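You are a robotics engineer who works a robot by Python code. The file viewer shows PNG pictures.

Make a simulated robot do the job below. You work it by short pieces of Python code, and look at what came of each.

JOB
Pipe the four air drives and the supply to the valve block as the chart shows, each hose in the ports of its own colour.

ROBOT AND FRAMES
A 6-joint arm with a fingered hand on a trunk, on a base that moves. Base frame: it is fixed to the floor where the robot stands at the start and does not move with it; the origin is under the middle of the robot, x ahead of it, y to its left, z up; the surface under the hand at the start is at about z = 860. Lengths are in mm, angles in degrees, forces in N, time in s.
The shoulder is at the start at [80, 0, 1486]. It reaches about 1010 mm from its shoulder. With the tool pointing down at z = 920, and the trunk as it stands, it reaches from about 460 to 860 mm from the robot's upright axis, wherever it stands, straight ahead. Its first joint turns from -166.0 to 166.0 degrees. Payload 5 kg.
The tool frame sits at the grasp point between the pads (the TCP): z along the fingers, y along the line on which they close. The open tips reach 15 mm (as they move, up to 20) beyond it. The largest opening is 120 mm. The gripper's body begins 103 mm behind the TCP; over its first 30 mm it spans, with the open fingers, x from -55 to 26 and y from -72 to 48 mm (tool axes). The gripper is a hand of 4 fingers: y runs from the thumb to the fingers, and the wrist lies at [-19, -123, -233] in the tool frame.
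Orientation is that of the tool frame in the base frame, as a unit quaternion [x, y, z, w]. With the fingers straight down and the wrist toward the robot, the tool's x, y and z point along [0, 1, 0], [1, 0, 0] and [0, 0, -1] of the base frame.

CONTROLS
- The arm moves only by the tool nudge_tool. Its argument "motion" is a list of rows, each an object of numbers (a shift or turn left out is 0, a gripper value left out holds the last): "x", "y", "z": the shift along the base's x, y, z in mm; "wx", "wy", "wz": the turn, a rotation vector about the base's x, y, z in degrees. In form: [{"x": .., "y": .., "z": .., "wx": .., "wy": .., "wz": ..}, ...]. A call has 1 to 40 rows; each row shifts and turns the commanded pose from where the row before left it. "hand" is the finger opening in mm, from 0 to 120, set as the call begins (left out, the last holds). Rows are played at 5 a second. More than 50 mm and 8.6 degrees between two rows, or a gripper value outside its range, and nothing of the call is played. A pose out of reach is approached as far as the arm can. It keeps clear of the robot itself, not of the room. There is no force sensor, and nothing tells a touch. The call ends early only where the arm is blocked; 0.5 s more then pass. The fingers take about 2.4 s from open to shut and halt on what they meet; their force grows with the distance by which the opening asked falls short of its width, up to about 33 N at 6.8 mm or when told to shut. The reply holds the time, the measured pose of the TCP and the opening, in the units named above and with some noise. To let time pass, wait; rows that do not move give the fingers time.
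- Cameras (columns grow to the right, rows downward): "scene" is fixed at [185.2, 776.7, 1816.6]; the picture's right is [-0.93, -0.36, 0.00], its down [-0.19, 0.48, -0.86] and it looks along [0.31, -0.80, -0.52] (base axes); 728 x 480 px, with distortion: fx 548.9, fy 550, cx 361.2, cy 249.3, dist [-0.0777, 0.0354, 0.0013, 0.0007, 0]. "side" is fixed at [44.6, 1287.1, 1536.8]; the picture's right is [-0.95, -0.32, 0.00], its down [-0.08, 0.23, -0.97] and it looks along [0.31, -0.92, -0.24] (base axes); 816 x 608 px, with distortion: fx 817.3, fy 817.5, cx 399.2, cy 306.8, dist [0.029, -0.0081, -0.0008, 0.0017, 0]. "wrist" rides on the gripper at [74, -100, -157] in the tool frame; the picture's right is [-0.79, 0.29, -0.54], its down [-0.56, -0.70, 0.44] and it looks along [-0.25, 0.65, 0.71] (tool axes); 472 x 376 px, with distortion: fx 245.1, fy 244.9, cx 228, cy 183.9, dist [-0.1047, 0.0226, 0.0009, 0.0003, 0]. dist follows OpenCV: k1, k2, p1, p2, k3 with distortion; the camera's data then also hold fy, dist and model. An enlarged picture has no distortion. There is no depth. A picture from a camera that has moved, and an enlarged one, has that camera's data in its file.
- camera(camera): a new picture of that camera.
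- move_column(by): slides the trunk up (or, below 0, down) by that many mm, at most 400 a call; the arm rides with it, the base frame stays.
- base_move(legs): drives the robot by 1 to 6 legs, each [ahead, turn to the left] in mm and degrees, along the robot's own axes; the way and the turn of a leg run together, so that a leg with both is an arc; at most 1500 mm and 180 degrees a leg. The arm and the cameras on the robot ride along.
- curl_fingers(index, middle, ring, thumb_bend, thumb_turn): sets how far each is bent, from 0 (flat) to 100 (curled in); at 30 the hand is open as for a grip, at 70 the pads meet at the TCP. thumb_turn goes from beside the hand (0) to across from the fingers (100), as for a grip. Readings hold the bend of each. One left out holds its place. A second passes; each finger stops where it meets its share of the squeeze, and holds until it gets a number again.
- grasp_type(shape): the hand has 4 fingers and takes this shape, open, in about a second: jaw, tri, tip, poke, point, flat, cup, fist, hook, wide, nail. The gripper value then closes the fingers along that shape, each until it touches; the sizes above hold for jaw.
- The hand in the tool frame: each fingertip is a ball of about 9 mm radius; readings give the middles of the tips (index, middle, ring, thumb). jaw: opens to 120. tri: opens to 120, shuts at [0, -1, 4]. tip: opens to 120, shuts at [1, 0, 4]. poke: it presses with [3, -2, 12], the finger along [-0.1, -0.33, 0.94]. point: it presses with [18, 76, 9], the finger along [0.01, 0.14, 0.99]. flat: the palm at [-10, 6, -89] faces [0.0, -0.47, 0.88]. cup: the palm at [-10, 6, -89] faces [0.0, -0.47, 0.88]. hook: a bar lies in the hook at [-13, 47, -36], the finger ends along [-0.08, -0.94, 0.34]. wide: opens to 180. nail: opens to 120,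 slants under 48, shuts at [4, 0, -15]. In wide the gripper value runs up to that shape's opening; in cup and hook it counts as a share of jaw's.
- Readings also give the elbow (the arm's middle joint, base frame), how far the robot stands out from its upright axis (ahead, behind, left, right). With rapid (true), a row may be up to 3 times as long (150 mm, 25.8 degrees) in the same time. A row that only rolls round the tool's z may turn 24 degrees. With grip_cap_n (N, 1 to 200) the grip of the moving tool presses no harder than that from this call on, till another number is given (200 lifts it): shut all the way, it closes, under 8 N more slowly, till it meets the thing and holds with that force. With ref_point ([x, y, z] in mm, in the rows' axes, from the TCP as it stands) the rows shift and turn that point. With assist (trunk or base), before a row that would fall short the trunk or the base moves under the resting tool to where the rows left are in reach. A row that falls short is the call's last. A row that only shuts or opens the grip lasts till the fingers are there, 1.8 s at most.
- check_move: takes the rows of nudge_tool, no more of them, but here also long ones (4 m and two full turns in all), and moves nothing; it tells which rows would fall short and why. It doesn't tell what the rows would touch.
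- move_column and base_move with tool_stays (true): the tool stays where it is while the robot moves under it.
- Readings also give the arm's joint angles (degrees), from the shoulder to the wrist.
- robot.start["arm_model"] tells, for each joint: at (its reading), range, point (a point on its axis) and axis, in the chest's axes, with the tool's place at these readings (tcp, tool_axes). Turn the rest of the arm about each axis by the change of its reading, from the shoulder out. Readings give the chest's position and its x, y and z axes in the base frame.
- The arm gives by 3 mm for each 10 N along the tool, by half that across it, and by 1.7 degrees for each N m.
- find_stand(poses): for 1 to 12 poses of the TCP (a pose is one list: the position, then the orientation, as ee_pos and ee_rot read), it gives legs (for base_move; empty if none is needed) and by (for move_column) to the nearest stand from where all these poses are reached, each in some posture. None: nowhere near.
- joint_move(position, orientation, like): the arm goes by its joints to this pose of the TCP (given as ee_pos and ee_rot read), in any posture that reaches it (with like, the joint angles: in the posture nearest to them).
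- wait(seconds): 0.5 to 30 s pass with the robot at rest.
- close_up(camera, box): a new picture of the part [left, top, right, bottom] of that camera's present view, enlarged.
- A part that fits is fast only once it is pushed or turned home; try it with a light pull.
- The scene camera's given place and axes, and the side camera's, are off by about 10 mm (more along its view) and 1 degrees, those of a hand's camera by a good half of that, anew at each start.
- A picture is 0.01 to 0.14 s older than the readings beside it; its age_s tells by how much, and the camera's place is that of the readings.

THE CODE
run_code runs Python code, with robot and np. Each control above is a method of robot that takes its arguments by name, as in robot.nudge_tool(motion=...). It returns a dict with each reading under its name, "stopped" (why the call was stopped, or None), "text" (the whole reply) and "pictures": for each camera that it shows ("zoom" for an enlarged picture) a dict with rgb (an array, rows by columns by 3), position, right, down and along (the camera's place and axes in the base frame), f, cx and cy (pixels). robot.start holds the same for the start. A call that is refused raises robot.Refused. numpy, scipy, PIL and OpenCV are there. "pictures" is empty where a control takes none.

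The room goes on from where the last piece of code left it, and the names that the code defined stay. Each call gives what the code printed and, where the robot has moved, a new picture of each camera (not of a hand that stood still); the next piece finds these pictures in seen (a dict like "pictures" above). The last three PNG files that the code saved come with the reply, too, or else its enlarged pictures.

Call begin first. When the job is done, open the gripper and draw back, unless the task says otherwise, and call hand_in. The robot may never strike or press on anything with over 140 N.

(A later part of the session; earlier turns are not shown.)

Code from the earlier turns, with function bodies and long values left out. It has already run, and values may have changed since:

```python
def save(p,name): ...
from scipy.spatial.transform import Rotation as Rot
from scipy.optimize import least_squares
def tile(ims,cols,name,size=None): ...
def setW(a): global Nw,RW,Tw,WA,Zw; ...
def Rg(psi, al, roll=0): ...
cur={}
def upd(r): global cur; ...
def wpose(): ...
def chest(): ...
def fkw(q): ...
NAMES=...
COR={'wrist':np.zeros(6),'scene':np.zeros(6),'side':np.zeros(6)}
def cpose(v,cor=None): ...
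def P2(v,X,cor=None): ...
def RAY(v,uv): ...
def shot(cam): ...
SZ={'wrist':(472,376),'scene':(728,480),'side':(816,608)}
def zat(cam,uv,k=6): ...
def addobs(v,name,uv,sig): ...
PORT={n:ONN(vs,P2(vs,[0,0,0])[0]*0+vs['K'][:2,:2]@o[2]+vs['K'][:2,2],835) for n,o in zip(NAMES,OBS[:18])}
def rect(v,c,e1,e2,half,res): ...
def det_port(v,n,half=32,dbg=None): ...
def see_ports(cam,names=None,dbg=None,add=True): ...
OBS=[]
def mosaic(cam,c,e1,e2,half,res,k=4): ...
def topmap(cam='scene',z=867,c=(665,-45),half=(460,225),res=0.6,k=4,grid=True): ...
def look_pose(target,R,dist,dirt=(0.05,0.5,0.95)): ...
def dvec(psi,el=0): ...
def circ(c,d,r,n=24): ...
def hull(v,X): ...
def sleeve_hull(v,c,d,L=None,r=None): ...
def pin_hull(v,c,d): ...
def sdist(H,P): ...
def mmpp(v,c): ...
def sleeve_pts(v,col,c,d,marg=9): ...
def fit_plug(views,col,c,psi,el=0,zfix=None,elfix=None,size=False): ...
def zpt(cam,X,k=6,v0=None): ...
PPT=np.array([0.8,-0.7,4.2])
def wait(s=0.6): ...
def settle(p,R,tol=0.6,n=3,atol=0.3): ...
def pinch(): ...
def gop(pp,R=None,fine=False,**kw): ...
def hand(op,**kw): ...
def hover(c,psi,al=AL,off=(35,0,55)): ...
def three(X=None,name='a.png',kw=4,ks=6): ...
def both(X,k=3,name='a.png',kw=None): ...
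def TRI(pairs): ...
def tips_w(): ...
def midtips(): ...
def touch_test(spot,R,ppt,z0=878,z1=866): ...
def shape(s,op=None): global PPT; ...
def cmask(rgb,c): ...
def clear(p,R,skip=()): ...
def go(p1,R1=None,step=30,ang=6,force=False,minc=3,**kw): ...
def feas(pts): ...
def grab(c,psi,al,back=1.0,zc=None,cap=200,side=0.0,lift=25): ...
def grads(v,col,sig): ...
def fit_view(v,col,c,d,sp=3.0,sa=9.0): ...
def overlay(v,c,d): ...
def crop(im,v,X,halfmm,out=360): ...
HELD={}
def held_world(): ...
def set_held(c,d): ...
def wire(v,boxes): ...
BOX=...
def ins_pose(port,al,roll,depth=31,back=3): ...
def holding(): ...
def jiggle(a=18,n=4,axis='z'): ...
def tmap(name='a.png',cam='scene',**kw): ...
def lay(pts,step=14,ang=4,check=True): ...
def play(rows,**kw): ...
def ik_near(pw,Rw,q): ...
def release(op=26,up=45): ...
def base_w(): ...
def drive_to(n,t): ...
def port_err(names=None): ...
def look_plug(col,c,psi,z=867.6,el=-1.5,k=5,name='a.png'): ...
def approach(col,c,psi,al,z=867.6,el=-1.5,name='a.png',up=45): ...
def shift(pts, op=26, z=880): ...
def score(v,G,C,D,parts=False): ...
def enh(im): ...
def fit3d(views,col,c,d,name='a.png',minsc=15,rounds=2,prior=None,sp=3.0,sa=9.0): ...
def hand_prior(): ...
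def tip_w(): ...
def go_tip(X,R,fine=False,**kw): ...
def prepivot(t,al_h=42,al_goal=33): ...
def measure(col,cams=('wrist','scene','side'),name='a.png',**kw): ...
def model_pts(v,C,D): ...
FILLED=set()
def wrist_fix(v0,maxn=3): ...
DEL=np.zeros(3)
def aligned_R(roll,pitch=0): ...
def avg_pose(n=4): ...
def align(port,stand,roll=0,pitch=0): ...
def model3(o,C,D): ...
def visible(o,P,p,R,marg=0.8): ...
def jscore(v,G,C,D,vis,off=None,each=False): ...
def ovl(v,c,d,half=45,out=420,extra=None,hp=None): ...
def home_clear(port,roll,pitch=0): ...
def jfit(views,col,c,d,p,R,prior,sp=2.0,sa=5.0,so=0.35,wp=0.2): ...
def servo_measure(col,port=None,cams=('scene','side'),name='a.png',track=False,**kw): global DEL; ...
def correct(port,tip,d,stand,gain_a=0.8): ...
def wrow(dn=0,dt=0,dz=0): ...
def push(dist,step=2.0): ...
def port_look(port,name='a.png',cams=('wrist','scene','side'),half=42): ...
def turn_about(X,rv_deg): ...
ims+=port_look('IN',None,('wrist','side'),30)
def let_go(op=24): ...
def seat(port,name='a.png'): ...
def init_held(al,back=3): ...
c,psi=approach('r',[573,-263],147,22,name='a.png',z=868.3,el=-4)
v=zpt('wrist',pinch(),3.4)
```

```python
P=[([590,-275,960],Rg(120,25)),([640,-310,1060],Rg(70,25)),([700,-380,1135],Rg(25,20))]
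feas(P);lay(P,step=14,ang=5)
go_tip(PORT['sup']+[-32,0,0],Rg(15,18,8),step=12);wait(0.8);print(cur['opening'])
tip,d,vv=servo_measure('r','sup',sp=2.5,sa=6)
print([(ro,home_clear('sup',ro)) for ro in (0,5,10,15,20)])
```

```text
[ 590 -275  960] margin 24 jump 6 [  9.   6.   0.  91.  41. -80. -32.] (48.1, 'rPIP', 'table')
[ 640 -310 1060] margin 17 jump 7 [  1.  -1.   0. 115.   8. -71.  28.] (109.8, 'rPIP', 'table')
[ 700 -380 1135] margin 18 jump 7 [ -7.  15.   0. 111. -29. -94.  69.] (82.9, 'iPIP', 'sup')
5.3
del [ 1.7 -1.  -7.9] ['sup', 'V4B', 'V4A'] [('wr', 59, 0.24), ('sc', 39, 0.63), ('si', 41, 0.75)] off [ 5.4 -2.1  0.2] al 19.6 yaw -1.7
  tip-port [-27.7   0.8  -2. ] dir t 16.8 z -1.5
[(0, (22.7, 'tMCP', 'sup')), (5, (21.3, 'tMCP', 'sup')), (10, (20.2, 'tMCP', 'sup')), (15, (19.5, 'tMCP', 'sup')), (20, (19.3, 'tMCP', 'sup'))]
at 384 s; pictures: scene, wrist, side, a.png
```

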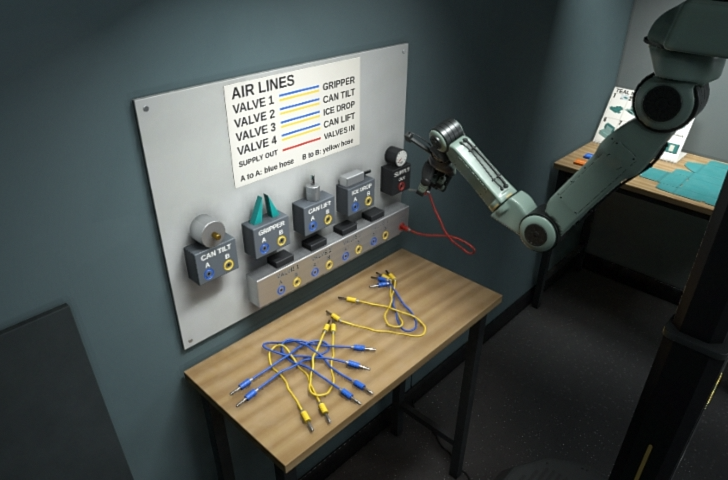

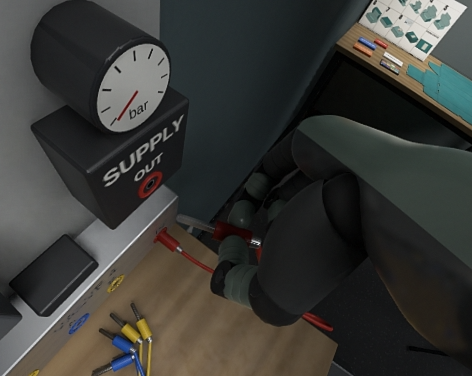

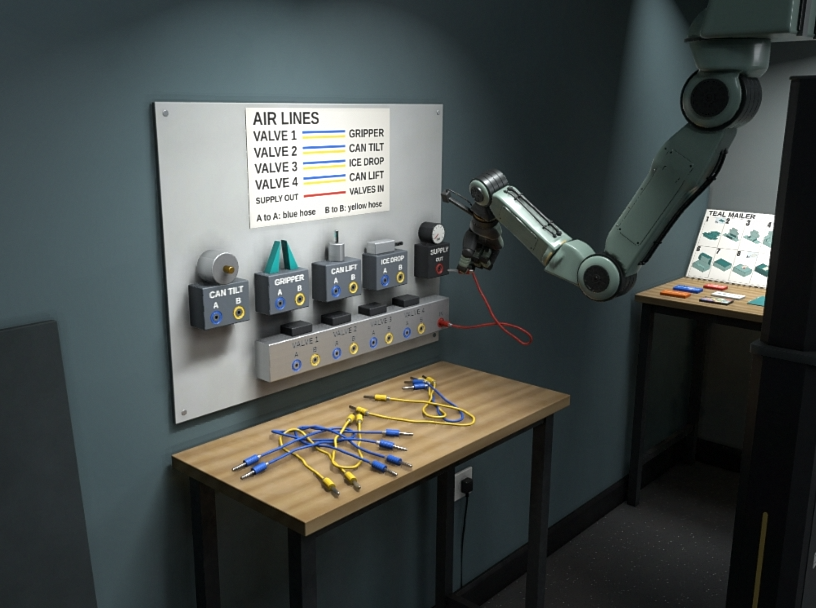

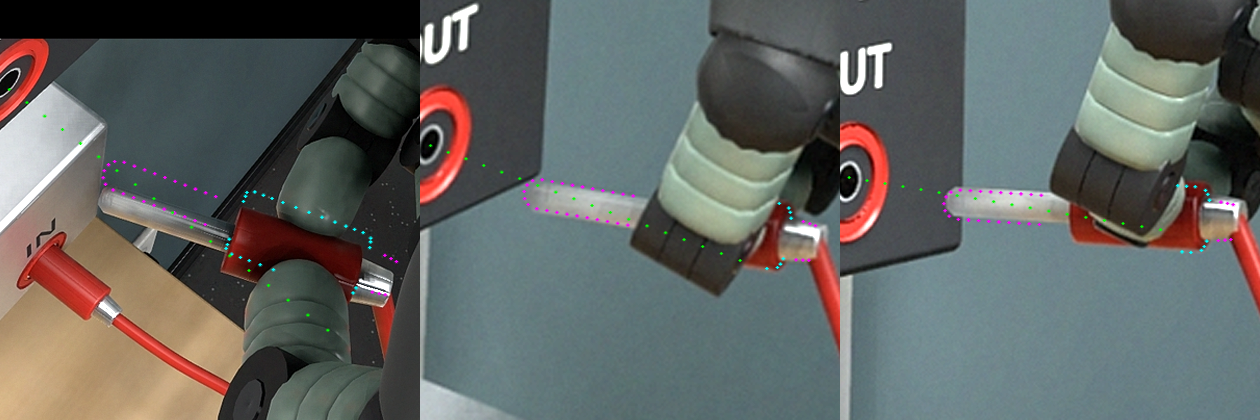

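```python
def wrist_fix(v0,maxn=2,first=None):
    o,M=cpose(v0);W,H=SZ['wrist'];rays=[];cand=[]
    for n in NAMES:
        if n in FILLED: continue
        c=(PORT[n]-o)@M;uv=P2(v0,PORT[n])[0]
        if c[2]>0 and np.hypot(c[0],c[1])/c[2]<1.25 and 14<uv[0]<W-14 and 14<uv[1]<H-14: cand.append((np.linalg.norm(PORT[n]-pinch()),n,uv,c[2]))
    used=[]
    for ds,n,uv,z in sorted(cand,key=lambda x:x[0])[:3]:
        if ds>170 and used: break
        v=zat('wrist',uv,float(np.clip(z/45,2.5,6)));v['o'],v['M']=v0['o'],v0['M']
        d=det_port(v,n,half=26)
        if d is None: continue
        u=RAY(v,d[0])[1];e=PORT[n]-o;e=e-u*(e@u)
        if np.linalg.norm(e)>6: print('odd port',n,e.round(1));continue
        rays.append((PORT[n],u));used.append(n)
        if len(used)>=maxn: break
    A=np.eye(3)/1.5**2;b=np.zeros(3)
    for i,(X,u) in enumerate(rays):
        Pm=(np.eye(3)-np.outer(u,u))/(0.15 if i==0 else 1.2)**2;A+=Pm;b+=Pm@(X-o)
    return np.linalg.solve(A,b),used
init_held(19)
tip,d,vv=servo_measure('r','sup',sp=2.5,sa=6)
```

```text
del [-2.3  2.1 -1.9] ['sup'] [('wr', 55, 0.43), ('sc', 41, 0.58), ('si', 52, 0.7)] off [ 3.5 -6.1  3.7] al 19.9 yaw -1.2
  tip-port [-33.5   7.8   0.5] dir t 16.4 z -1.8
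at 384 s; pictures: a.png
```

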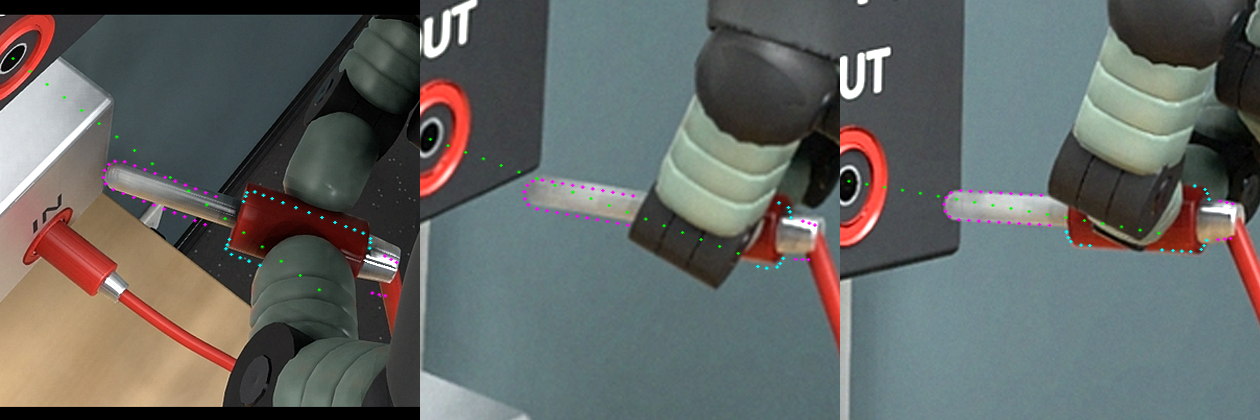

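```python
def port_resid(names=None,dbg=None):
    v0=shot('wrist');o,M=cpose(v0);W,H=SZ['wrist'];out=[]
    for n in names or NAMES:
        if n in FILLED: continue
        c=(PORT[n]-o)@M;uv=P2(v0,PORT[n])[0]
        if not(c[2]>0 and np.hypot(c[0],c[1])/c[2]<1.25 and 14<uv[0]<W-14 and 14<uv[1]<H-14): continue
        v=zat('wrist',uv,float(np.clip(c[2]/45,2.5,6)))
        dd=np.abs(v['o']-v0['o']).max(),np.degrees(Rot.from_matrix(v['M']@v0['M'].T).magnitude())
        d=det_port(v,n,half=26,dbg=dbg)
        if d is None: continue
        u=RAY(v,d[0])[1];e=PORT[n]-o;L=np.linalg.norm(e);e=e-u*(e@u);print(n,'L %.0f'%L,'miss',e.round(1),'cam axes',(e@M).round(1),'r',round(d[2],2),round(d[3],1),np.round(dd,2));out.append((v,n,d))
    return out
dbg=[];o=port_resid(dbg=dbg);tile(dbg,4,'a.png')
for cam in ('scene','side'):
    for k,d in see_ports(cam,['sup','V4B','iceB'],add=False).items(): print(cam,k,(d[1]-PORT[k]).round(1))
print(cur['joint angles'],cur['chest position'],cur['chest axes'],cur['robot x, y, heading'])
p,R=fkw(np.array(cur['joint angles']));p2,R2=wpose();print(p-p2,np.degrees(Rot.from_matrix(R@R2.T).as_rotvec()))
```

```text
sup L 201 miss [-2.3  2.1 -1.9] cam axes [0.3 3.7 0.1] r 3.48 14.0 [0. 0.]
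V4A L 335 miss [ 0.3 -1.8 -0.2] cam axes [ 0.7 -1.2  1.2] r 3.64 15.0 [0. 0.]
V4B L 332 miss [ 0.6 -2.   0.1] cam axes [ 0.7 -1.7  1. ] r 3.72 14.9 [0. 0.]
scene sup [0.  0.4 0.4]
scene V4B [ 0.  -0.1 -0.5]
scene iceB [0.  0.3 0.1]
side sup [ 0.   0.6 -0.9]
side V4B [ 0.  0. -0.]
side iceB [0.  0.3 0. ]
[-2.7, 23.5, 0.0, 101.7, -26.0, -101.5, 74.0] [-105.3, -353.0, 1550.0] [[0.9146, -0.4044, 0.0], [0.4044, 0.9146, 0.0], [0.0, 0.0, 1.0]] [-106.0, -352.4, -24.1]
[ 0.103  1.916 -0.324] [-0.057  0.061  0.029]
at 384 s; pictures: a.png
```

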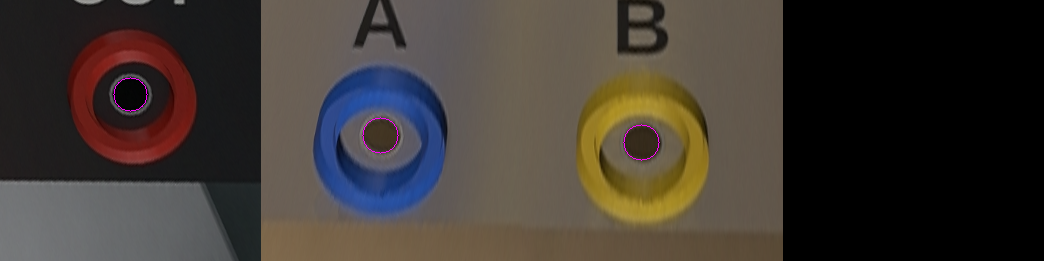

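```python
for v,n,d in o: addobs(v,n,d[0],1/400)
def bundle2(obs):
    keys=list(PORT)
    x0=np.r_[COR['wrist'],COR['scene'],COR['side'],np.array([PORT[k] for k in keys]).ravel(),814.6,0,990,1135.8]
    O=np.array([o[0]['o'] for o in obs]);M=np.array([o[0]['M'] for o in obs]);ci=np.array([['wrist','scene','side'].index(o[0]['cam']) for o in obs]);pi=np.array([keys.index(o[1]) for o in obs]);Z=np.array([o[2] for o in obs]);SG=np.array([o[3] for o in obs])
    def res(x,rawr=False):
        C=x[:18].reshape(3,6);X=x[18:72].reshape(-1,3);n0,sl,zv,zd=x[72:]
        Rc=Rot.from_rotvec(np.radians(C[:,3:])).as_matrix()
        c=np.einsum('nji,nj->ni',M,X[pi]@RW.T-O)-C[ci,:3];c=np.einsum('nji,nj->ni',Rc[ci],c)
        e=c[:,:2]/c[:,2:]-Z
        if rawr: return e*c[:,2:]
        pr=np.r_[C[0,:3]/6,C[0,3:]/0.6,C[1,:3]/12,C[1,3:],C[2,:3]/12,C[2,3:]]
        ex=np.r_[(X[:,0]-n0-sl*X[:,1]/1000)/0.03,(X[:9,2]-zd)/0.1,(X[9:,2]-zv)/0.1,(X[0:8:2,1]-X[1:8:2,1]-54)/0.1,(X[9:17:2,1]-X[10:17:2,1]-54)/0.1]
        return np.r_[(e/SG[:,None]).ravel(),pr,ex]
    s=least_squares(res,x0,loss='soft_l1',f_scale=3)
    return s.x,res(s.x,True)
x,e=bundle2(OBS);print(x[:18].reshape(3,6),x[72:])
for cam in COR:
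    m=np.array([o_[0]['cam']==cam for o_ in OBS]);print(cam,np.sqrt((e[m]**2).sum(1).mean()).round(2),np.abs(e[m]).max().round(2))
for k,X in zip(PORT,x[18:72].reshape(-1,3)): print(k,X.round(1),(X-PORT[k]).round(1))
```

```text
[[  0.953  -0.936  -0.321   0.951  -0.544   0.515]
 [ -1.703   2.462 -21.514   0.427   1.208   0.36 ]
 [  5.716  -1.131   2.492   0.136   0.697  -0.106]] [ 814.536    3.522  990.982 1136.2  ]
wrist 0.84 2.33
scene 0.13 0.2
side 0.13 0.22
tiltA [ 815.5  279.9 1136.4] [ 0.1  0.1 -0.8]
tiltB [ 815.3  225.9 1136.3] [ 0.7 -0.  -0.5]
gripA [ 815.   119.8 1136.4] [ 0.6 -0.2 -0.3]
gripB [ 814.8   65.8 1136.3] [ 0.5 -0.2 -0.2]
liftA [ 814.4  -40.4 1136.2] [-0.2 -0.2  0.3]
liftB [ 814.2  -94.5 1136.1] [-0.4  0.1  0.5]
iceA [ 813.8 -201.1 1136. ] [-0.1  0.1  0.6]
iceB [ 813.6 -255.1 1136. ] [ 0.4 -0.2  0.4]
sup [ 813.1 -403.2 1136.2] [ 3.9 -4.1 -1.1]
V1A [814.8  79.9 991. ] [ 0.1 -0.4 -0.3]
V1B [814.6  25.8 991. ] [-0.2 -0.1  0.2]
V2A [814.4 -40.5 990.9] [-0.2 -0.3  0.4]
V2B [814.2 -94.5 990.9] [-0.4 -0.1  0.6]
V3A [ 814.  -160.7  991. ] [-0.4 -0.3  0.5]
V3B [ 813.8 -214.8  991. ] [-1.   0.1  0.9]
V4A [ 813.6 -280.9  991. ] [-0.9  0.3  1. ]
V4B [ 813.4 -335.   991. ] [-1.4  0.9  1.4]
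IN [ 813.1 -413.1  991. ] [-1.7  1.3  1.7]
at 384 s; pictures: none, as the robot has not moved
```

```python
for k,c_ in zip(['wrist','scene','side'],x[:18].reshape(3,6)): COR[k]=c_.copy()
for k,X in zip(list(PORT),x[18:72].reshape(-1,3)): PORT[k]=X.copy()
BOX['sup']=([812,-444,1114],[900,-362,1250]);BOX['valve']=([813.3,-447,971.5],[900,153,1054])
init_held(19)
tip,d,vv=servo_measure('r','sup',sp=2.0,sa=5,name='b.png')
align('sup',14,10)
tip,d,vv=servo_measure('r','sup',track=True,sa=2,sp=1.5)
```

```text
del [ 0.  -0.6  0.3] ['sup'] [('wr', 56, 0.51), ('sc', 42, 0.61), ('si', 53, 0.7)] off [ 3.  -2.5  5.7] al 19.9 yaw -4.6
  tip-port [-34.9   8.5   1.5] dir t 19.8 z -1.3
del [ 0.6 -0.3  0.2] ['sup'] [('wr', 57, 0.57), ('sc', 27, 0.52), ('si', 34, 0.52)] off [ 3.1 -1.4  4. ] al 20.7 yaw -0.7
  tip-port [-14.1  -3.6   0.2] dir t -3.7 z -1.4
at 388 s; pictures: scene, wrist, side, b.png, a.png
```

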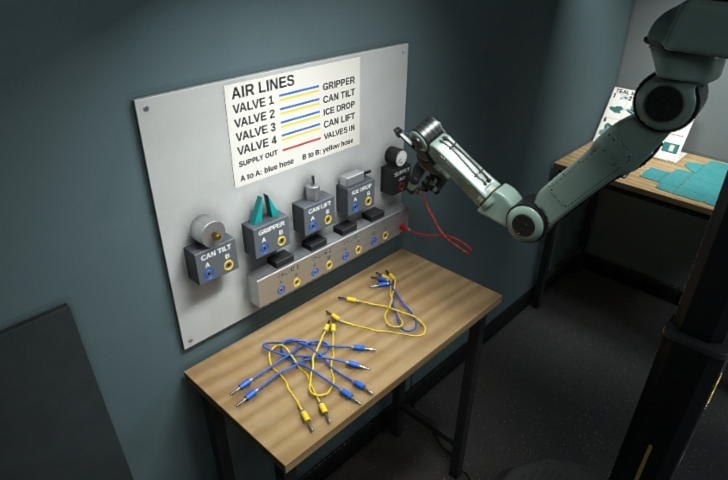

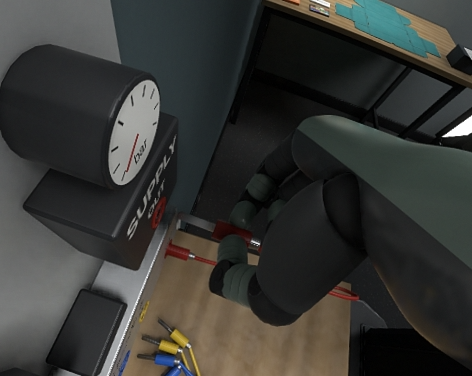

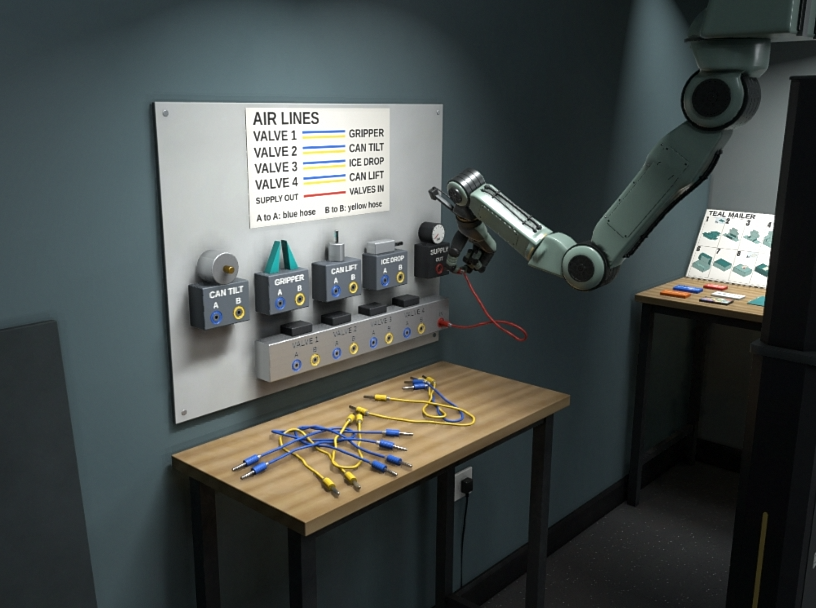

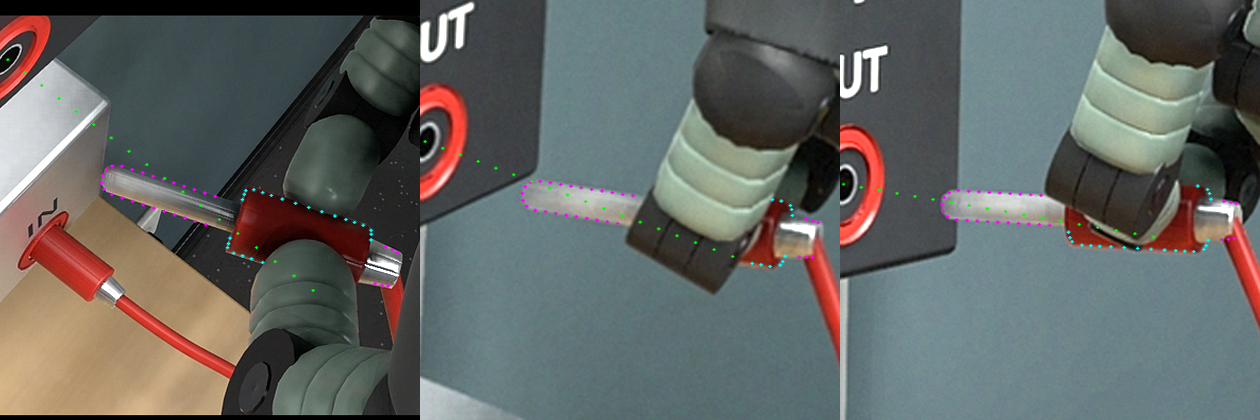

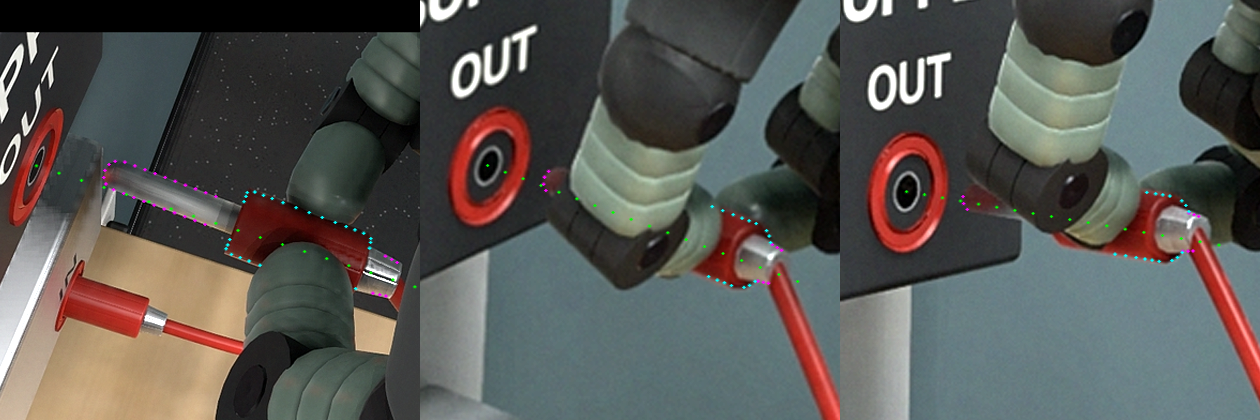

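```python
def fine_align(col,port,tip,d,cams=('scene','side'),n=4):
    for i in range(n):
        correct(port,tip,d,7 if i==0 else 5,gain_a=0.7 if i<2 else 0.3)
        tip,d,vv=servo_measure(col,port,track=True,cams=cams)
        e=tip-PORT[port]
        if np.hypot(e[1],e[2])<0.9 and np.degrees(np.hypot(d[1],d[2]))<2.8: return tip,d,True
    return tip,d,False
def enter(port,tip):
    st=(PORT[port]-tip)[0];p,R=wpose();cl=clear(p+DEL+[st+31,0,0],R);print('home clearance',cl)
    m=push(st+10);return m[0]>st+10-3
tip,d,ok=fine_align('r','sup',tip,d)
if ok: print(enter('sup',tip));_=port_look('sup','b.png')
```

```text
del [ 0.5 -0.7  0.4] ['sup'] [('wr', 57, 0.55), ('sc', 29, 0.45), ('si', 38, 0.46)] off [ 2.9 -2.2  4.7] al 21.1 yaw -0.9
  tip-port [-7.2  0.5  0.2] dir t -1.1 z -0.8
home clearance (19.2, 'tMCP', 'sup')
push 17.220174278381705 moved [16.  -1.7  0.8] rot [ 0.1 -0.1  0. ] 5.2 [5.9, 10.2, -13.7] [3.3, -16.8, -17.3]
True
at 392 s; pictures: scene, wrist, side, a.png, b.png
```

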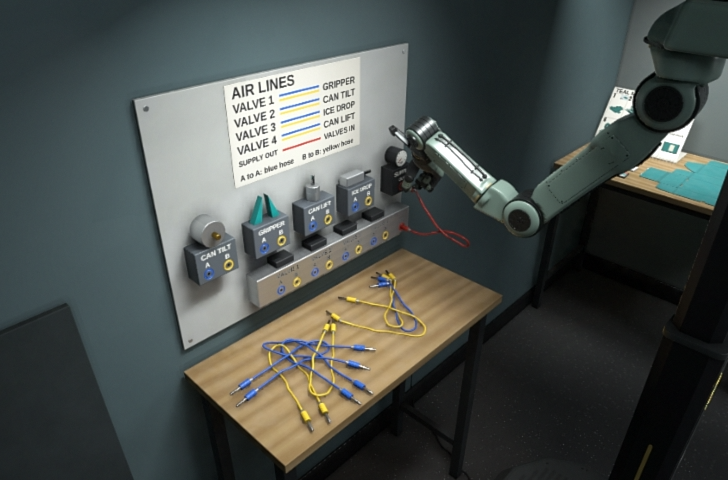

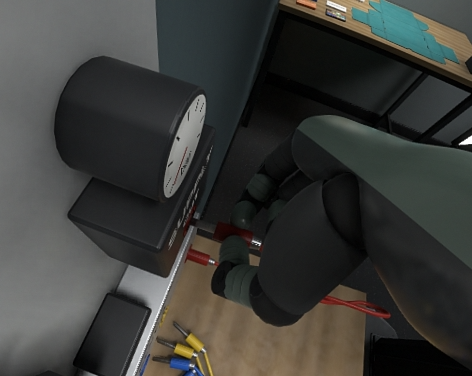

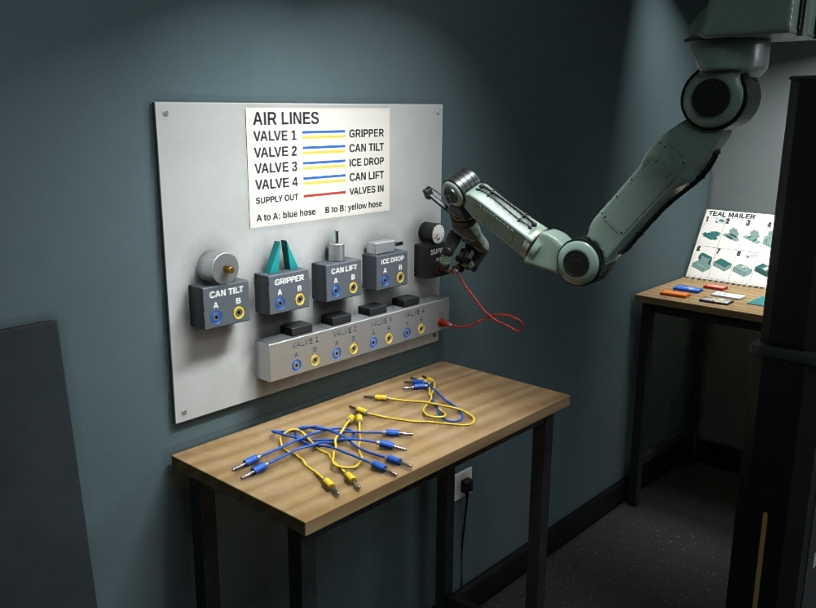

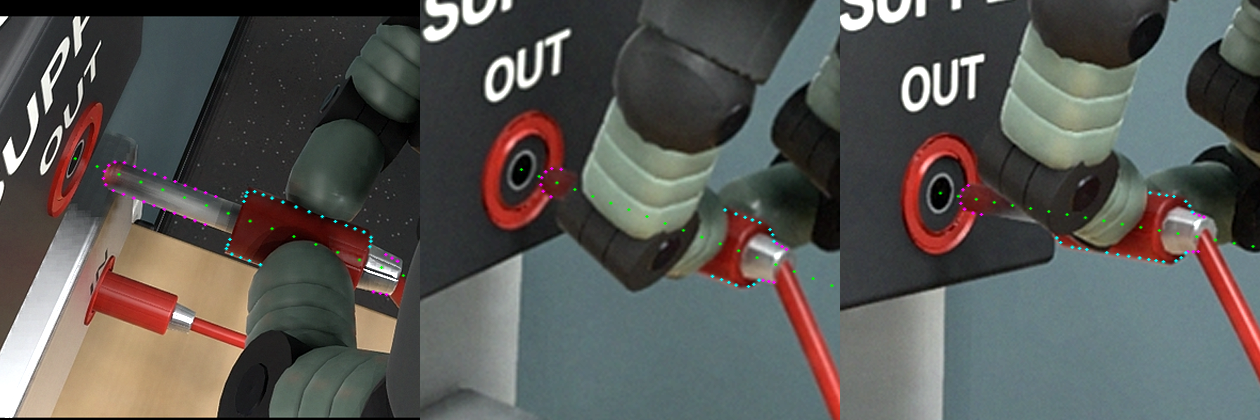

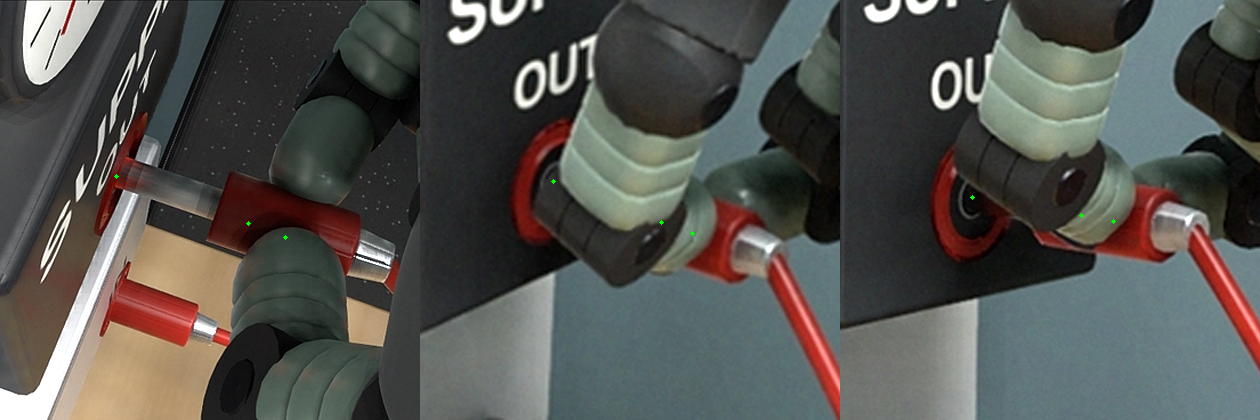

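```python
def home(port,depth0=10,name='b.png',over=8.0):
    tot=0;cmd=0
    for s in (12,8,over/2,over/2):
        m=push(s);tot+=m[0];cmd+=s
        if cmd-tot>13: print('large lag, stop');break
    print('travel %.1f lag %.1f'%(tot,cmd-tot))
    ims=port_look(port,None,('scene','side'),32)
    lag=cmd-tot;push(-(lag+3.5));push(2.0)
    ims+=port_look(port,None,('scene','side'),32);tile(ims,4,name,360)
    return tot
tot=home('sup')
```

```text
push 12 moved [11.3  0.4 -0.5] rot [-0.   0.1 -0.1] 4.5 [5.8, 11.1, -13.8] [3.4, -15.0, -17.2]
push 8 moved [ 3.7  0.3 -0.3] rot [0. 0. 0.] 4.4 [5.8, 11.1, -13.8] [1.8, -14.8, -17.2]
push 4.0 moved [4.4 0.3 0.5] rot [-0.   0.1  0. ] 4.3 [5.8, 11.1, -13.8] [1.8, -14.8, -17.2]
push 4.0 moved [ 3.6 -0.2 -0.4] rot [ 0.   0.  -0.1] 4.3 [5.8, 11.1, -13.8] [2.8, -14.6, -17.6]
travel 23.0 lag 5.0
push -8.489120193306917 moved [-1.5 -0.4  0.4] rot [-0.2 -0.   0.3] 4.4 [4.7, 10.7, -13.8] [3.4, -15.4, -16.2]
push 2.0 moved [0.1 0.  0. ] rot [ 0.   0.  -0.1] 4.4 [4.7, 10.7, -13.8] [3.4, -15.4, -16.2]
at 401 s; pictures: scene, wrist, side, b.png
```

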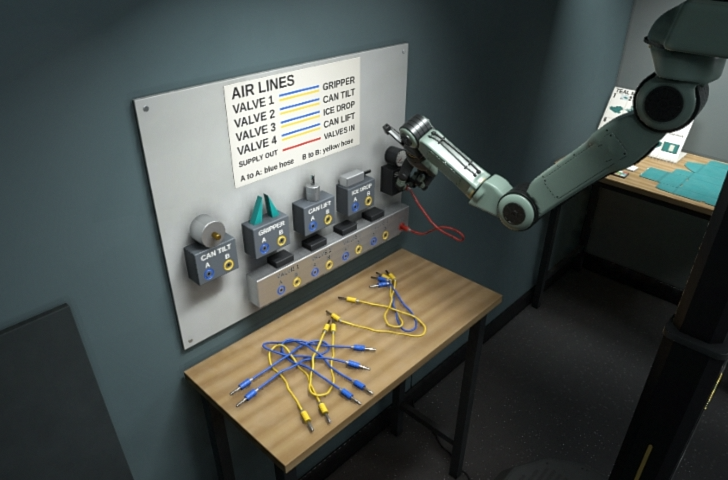

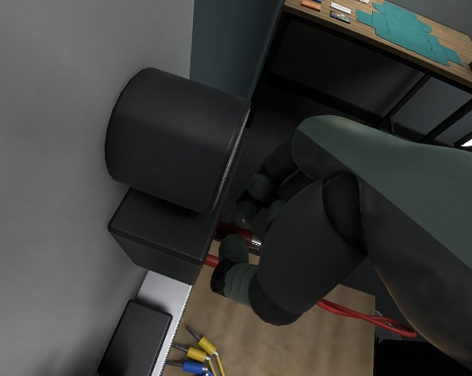

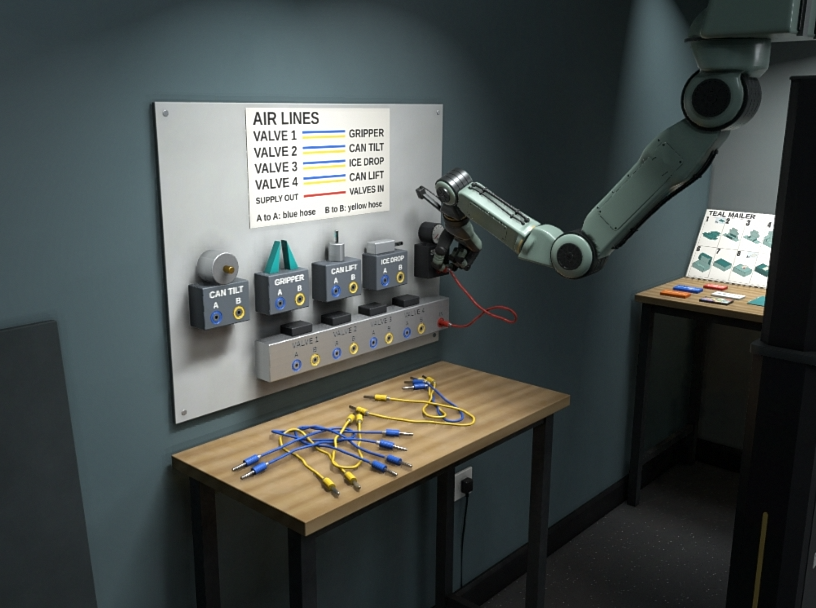

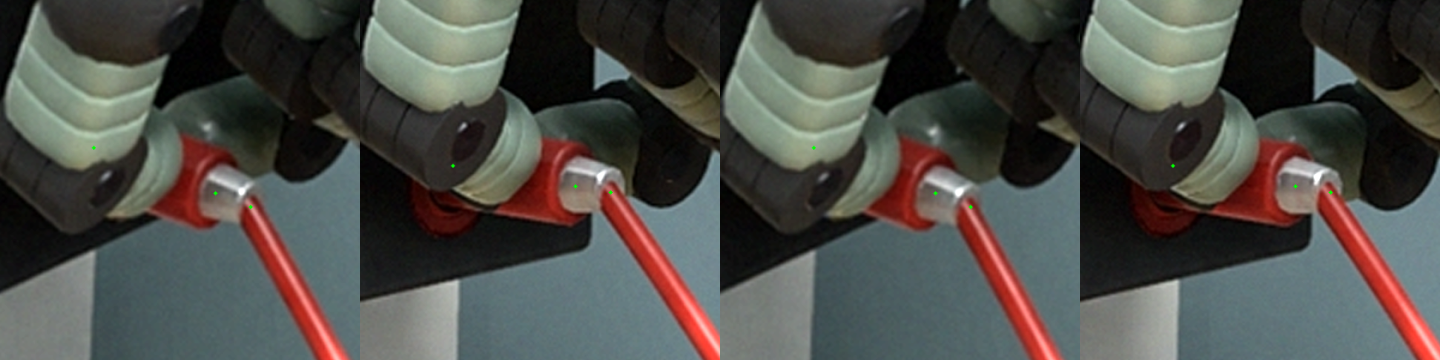

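```python
let_go();FILLED.add('sup')
gop([660,-300,1190],Rg(40,25));gop([640,-230,1080],Rg(50,20));wait(1.5)
_=seat('sup','b.png')
a=both([700,-330,960],3.2,'a.png')
```

```text
opening 23.9 [3.6, 21.4, -13.8] [3.1, -21.1, -16.0]
at 411 s; pictures: scene, wrist, side, b.png, a.png
```

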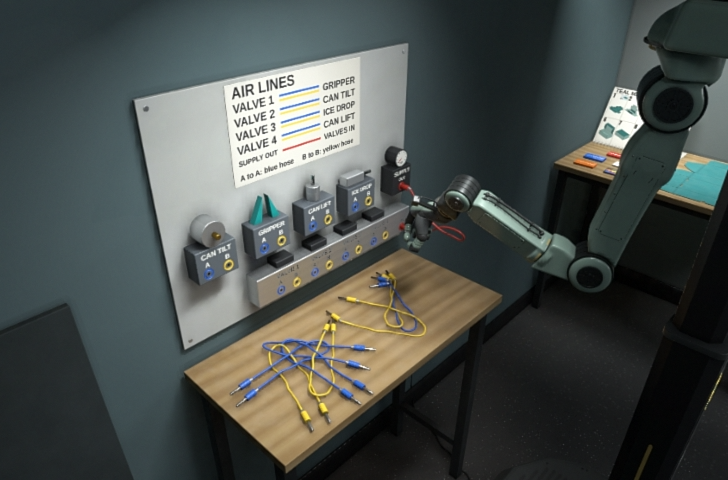

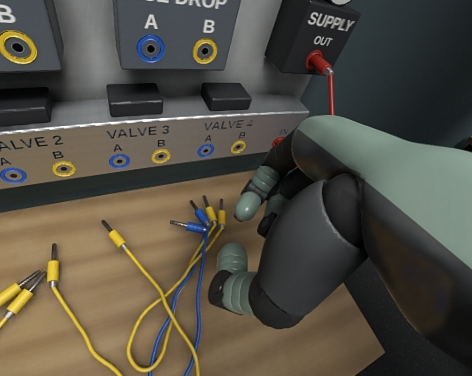

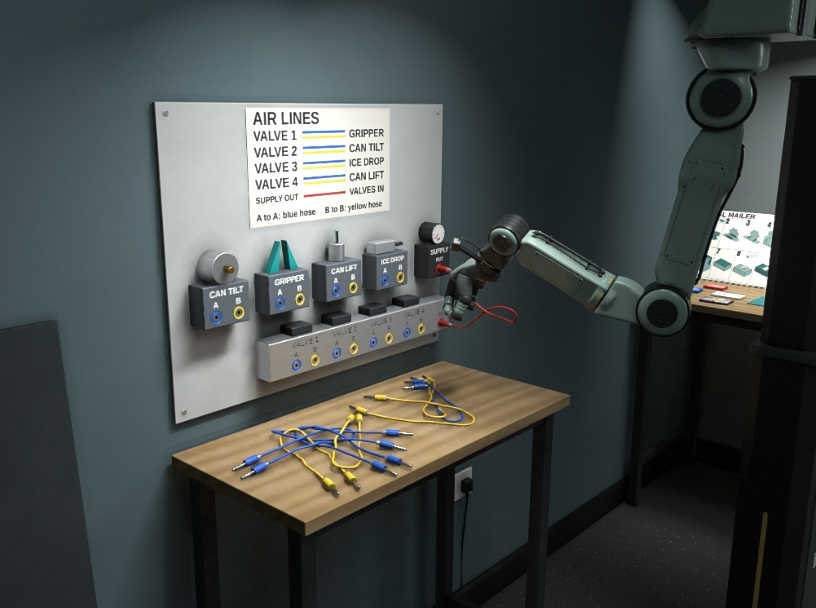

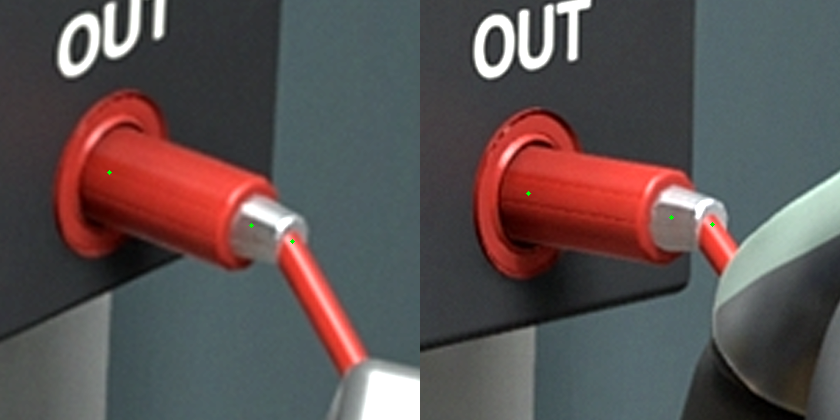

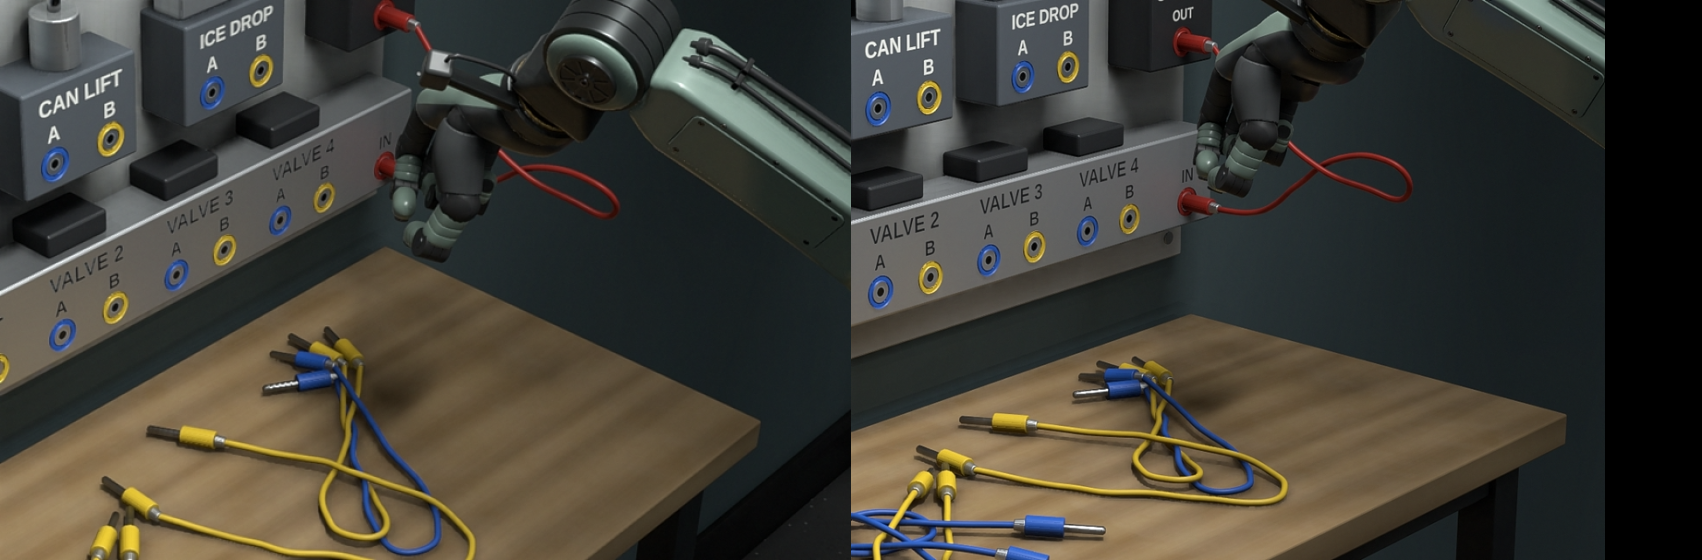

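```python
R=Rg(50,10);p=look_pose([690,-230,865],R,290);print(p);go(p,R);wait(0.8)
tmap(cam='wrist',c=(670,-230),half=(150,170),res=0.33)
```

```text
[ 596.776 -286.774  947.646]
at 413 s; pictures: scene, wrist, side, a.png
```

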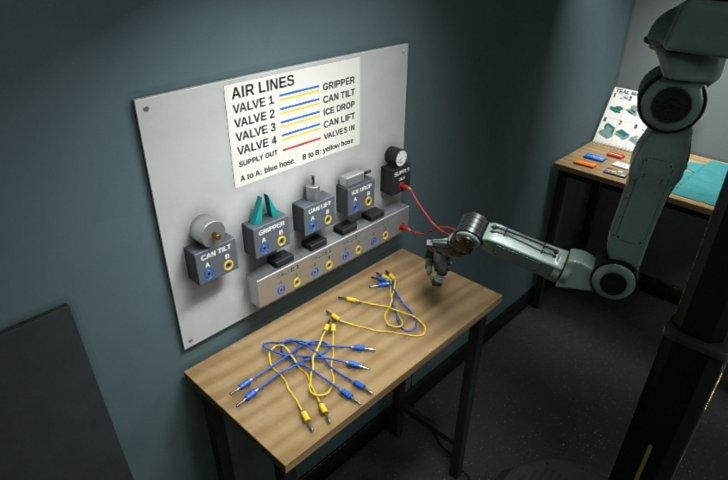

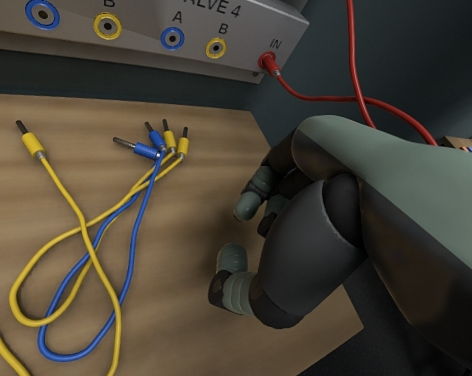

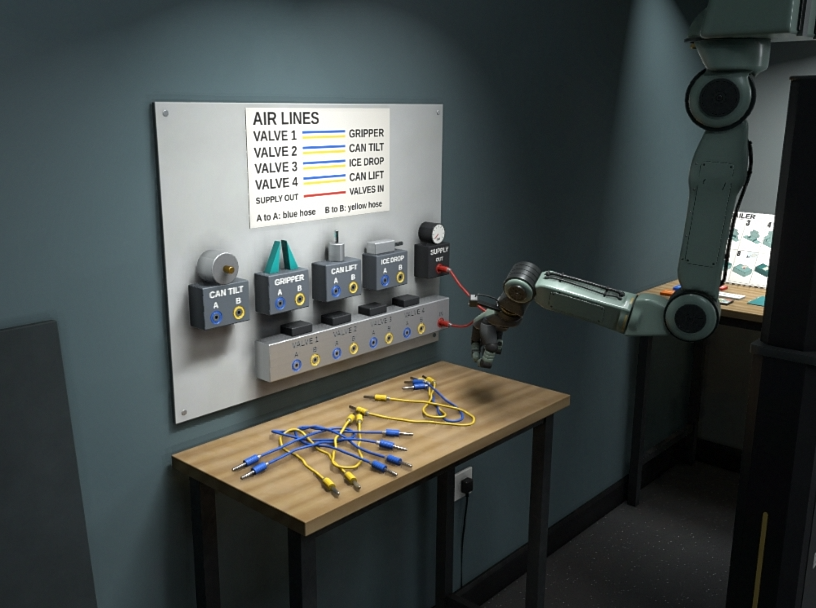

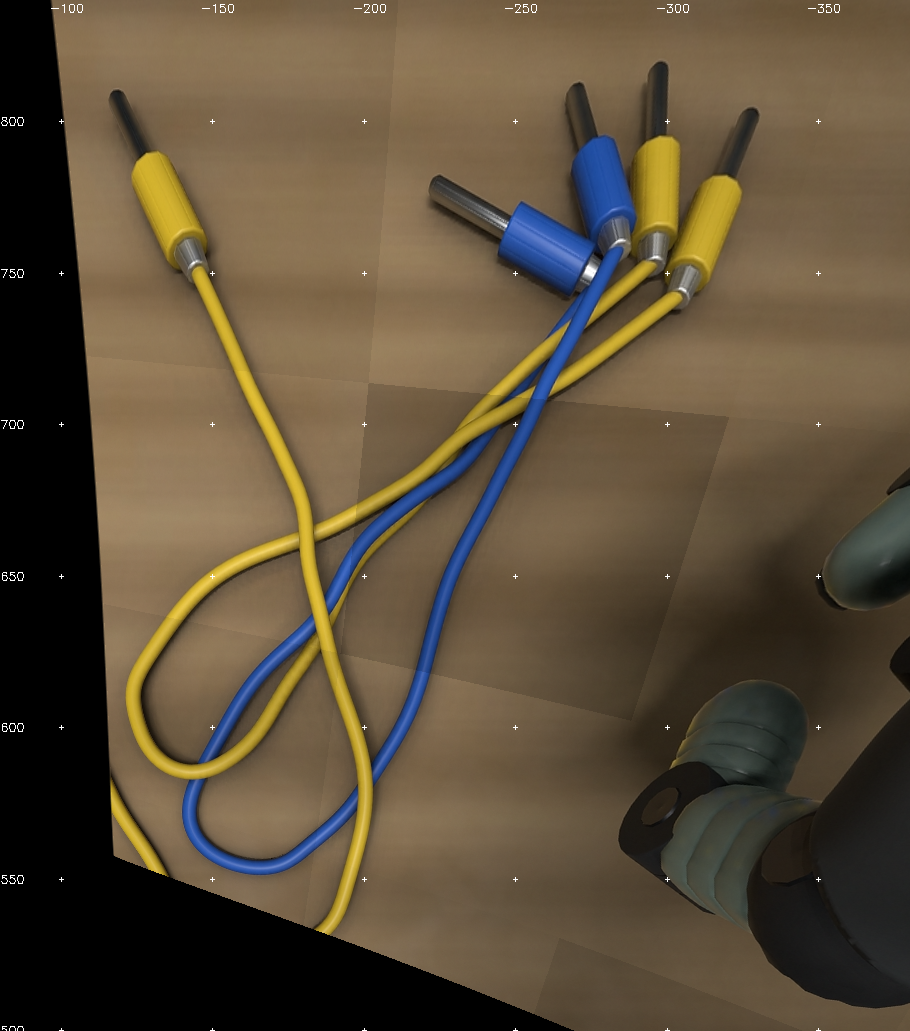

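```python
def wedge(gap,psi,al,finger,slide=11,op=22):
    # finger ('thumb' or 'index') starts over the groove at gap=(n,t), then slides toward the plug while descending
    R=Rg(psi,al);y=R[:,1];half=(op+18)/2;s=1 if finger=='thumb' else -1
    g=np.array([gap[0],gap[1],884.])+s*y*half
    gop(g+[0,0,22],R,fine=True);gop(g,R,step=6,fine=True)
    d=s*y*slide+np.array([0,0,-13.]);play([wrow(*(d/6))]*6+[{}]);wait(0.4);print('wedge end',(pinch()-g-d).round(1))
def close(cap=12,lift=10):
    upd(robot.nudge_tool(motion=[{}],hand=0,grip_cap_n=cap));wait(1.0);print('closed',cur['opening'],cur['fingertips'][0],cur['fingertips'][3])
    if lift: play([dict(z=lift/4)]*4+[{}]);wait(0.3);print('lifted',cur['opening'])
shape('tip',22)
feas([([740,-325,915],Rg(-5,34)),([774,-330,872],Rg(-5,34))])
gop([740,-325,915],Rg(-5,34))
c,psi=look_plug('y',[766,-313,867.6],-20,name='b.png')
wedge([c[0]+6,c[1]+7.5],-5,34,'thumb')
v=zpt('wrist',pinch(),3.4);save(v,'a.png')
```

```text
opening 19.7 [1.7, 20.0, 5.3] [0.9, -20.1, 4.3]
[ 740 -325  915] margin 16 jump 8 [-20.  20.   0.  63. -49. -77. 136.] (64.2, 'rPIP', 'table')
[ 774 -330  872] margin 26 jump 13 [-19.  30.   0.  39. -53. -67. 146.] (21.2, 'rPIP', 'table')
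Traceback (most recent call last):
  File "code49", line 4, in look_plug
    x,e=fit_plug([v],col,[c[0],c[1],z],psi,el,zfix=z,elfix=el);print('plug',x[:5].round(1),'err',round(e,2))
        ~~~~~~~~^^^^^^^^^^^^^^^^^^^^^^^^^^^^^^^^^^^^^^^^^^^^^^
  File "code16", line 44, in fit_plug
    x=least_squares(rr,x,diff_step=None,x_scale=[1,1,1,3,3,1,1],max_nfev=40).x
      ~~~~~~~~~~~~~^^^^^^^^^^^^^^^^^^^^^^^^^^^^^^^^^^^^^^^^^^^^^^^^^^^^^^^^^
  File "code16", line 43, in rr
    a,b=res(x);return np.r_[np.sign(a)*fs*np.sqrt(np.log1p((a/fs)**2)),b]
        ~~~^^^
  File "code16", line 41, in res
    return np.concatenate(o),np.array(pr)
           ~~~~~~~~~~~~~~^^^
ValueError: need at least one array to concatenate
at 420 s; pictures: scene, wrist, side, 1095_zoom.png
```

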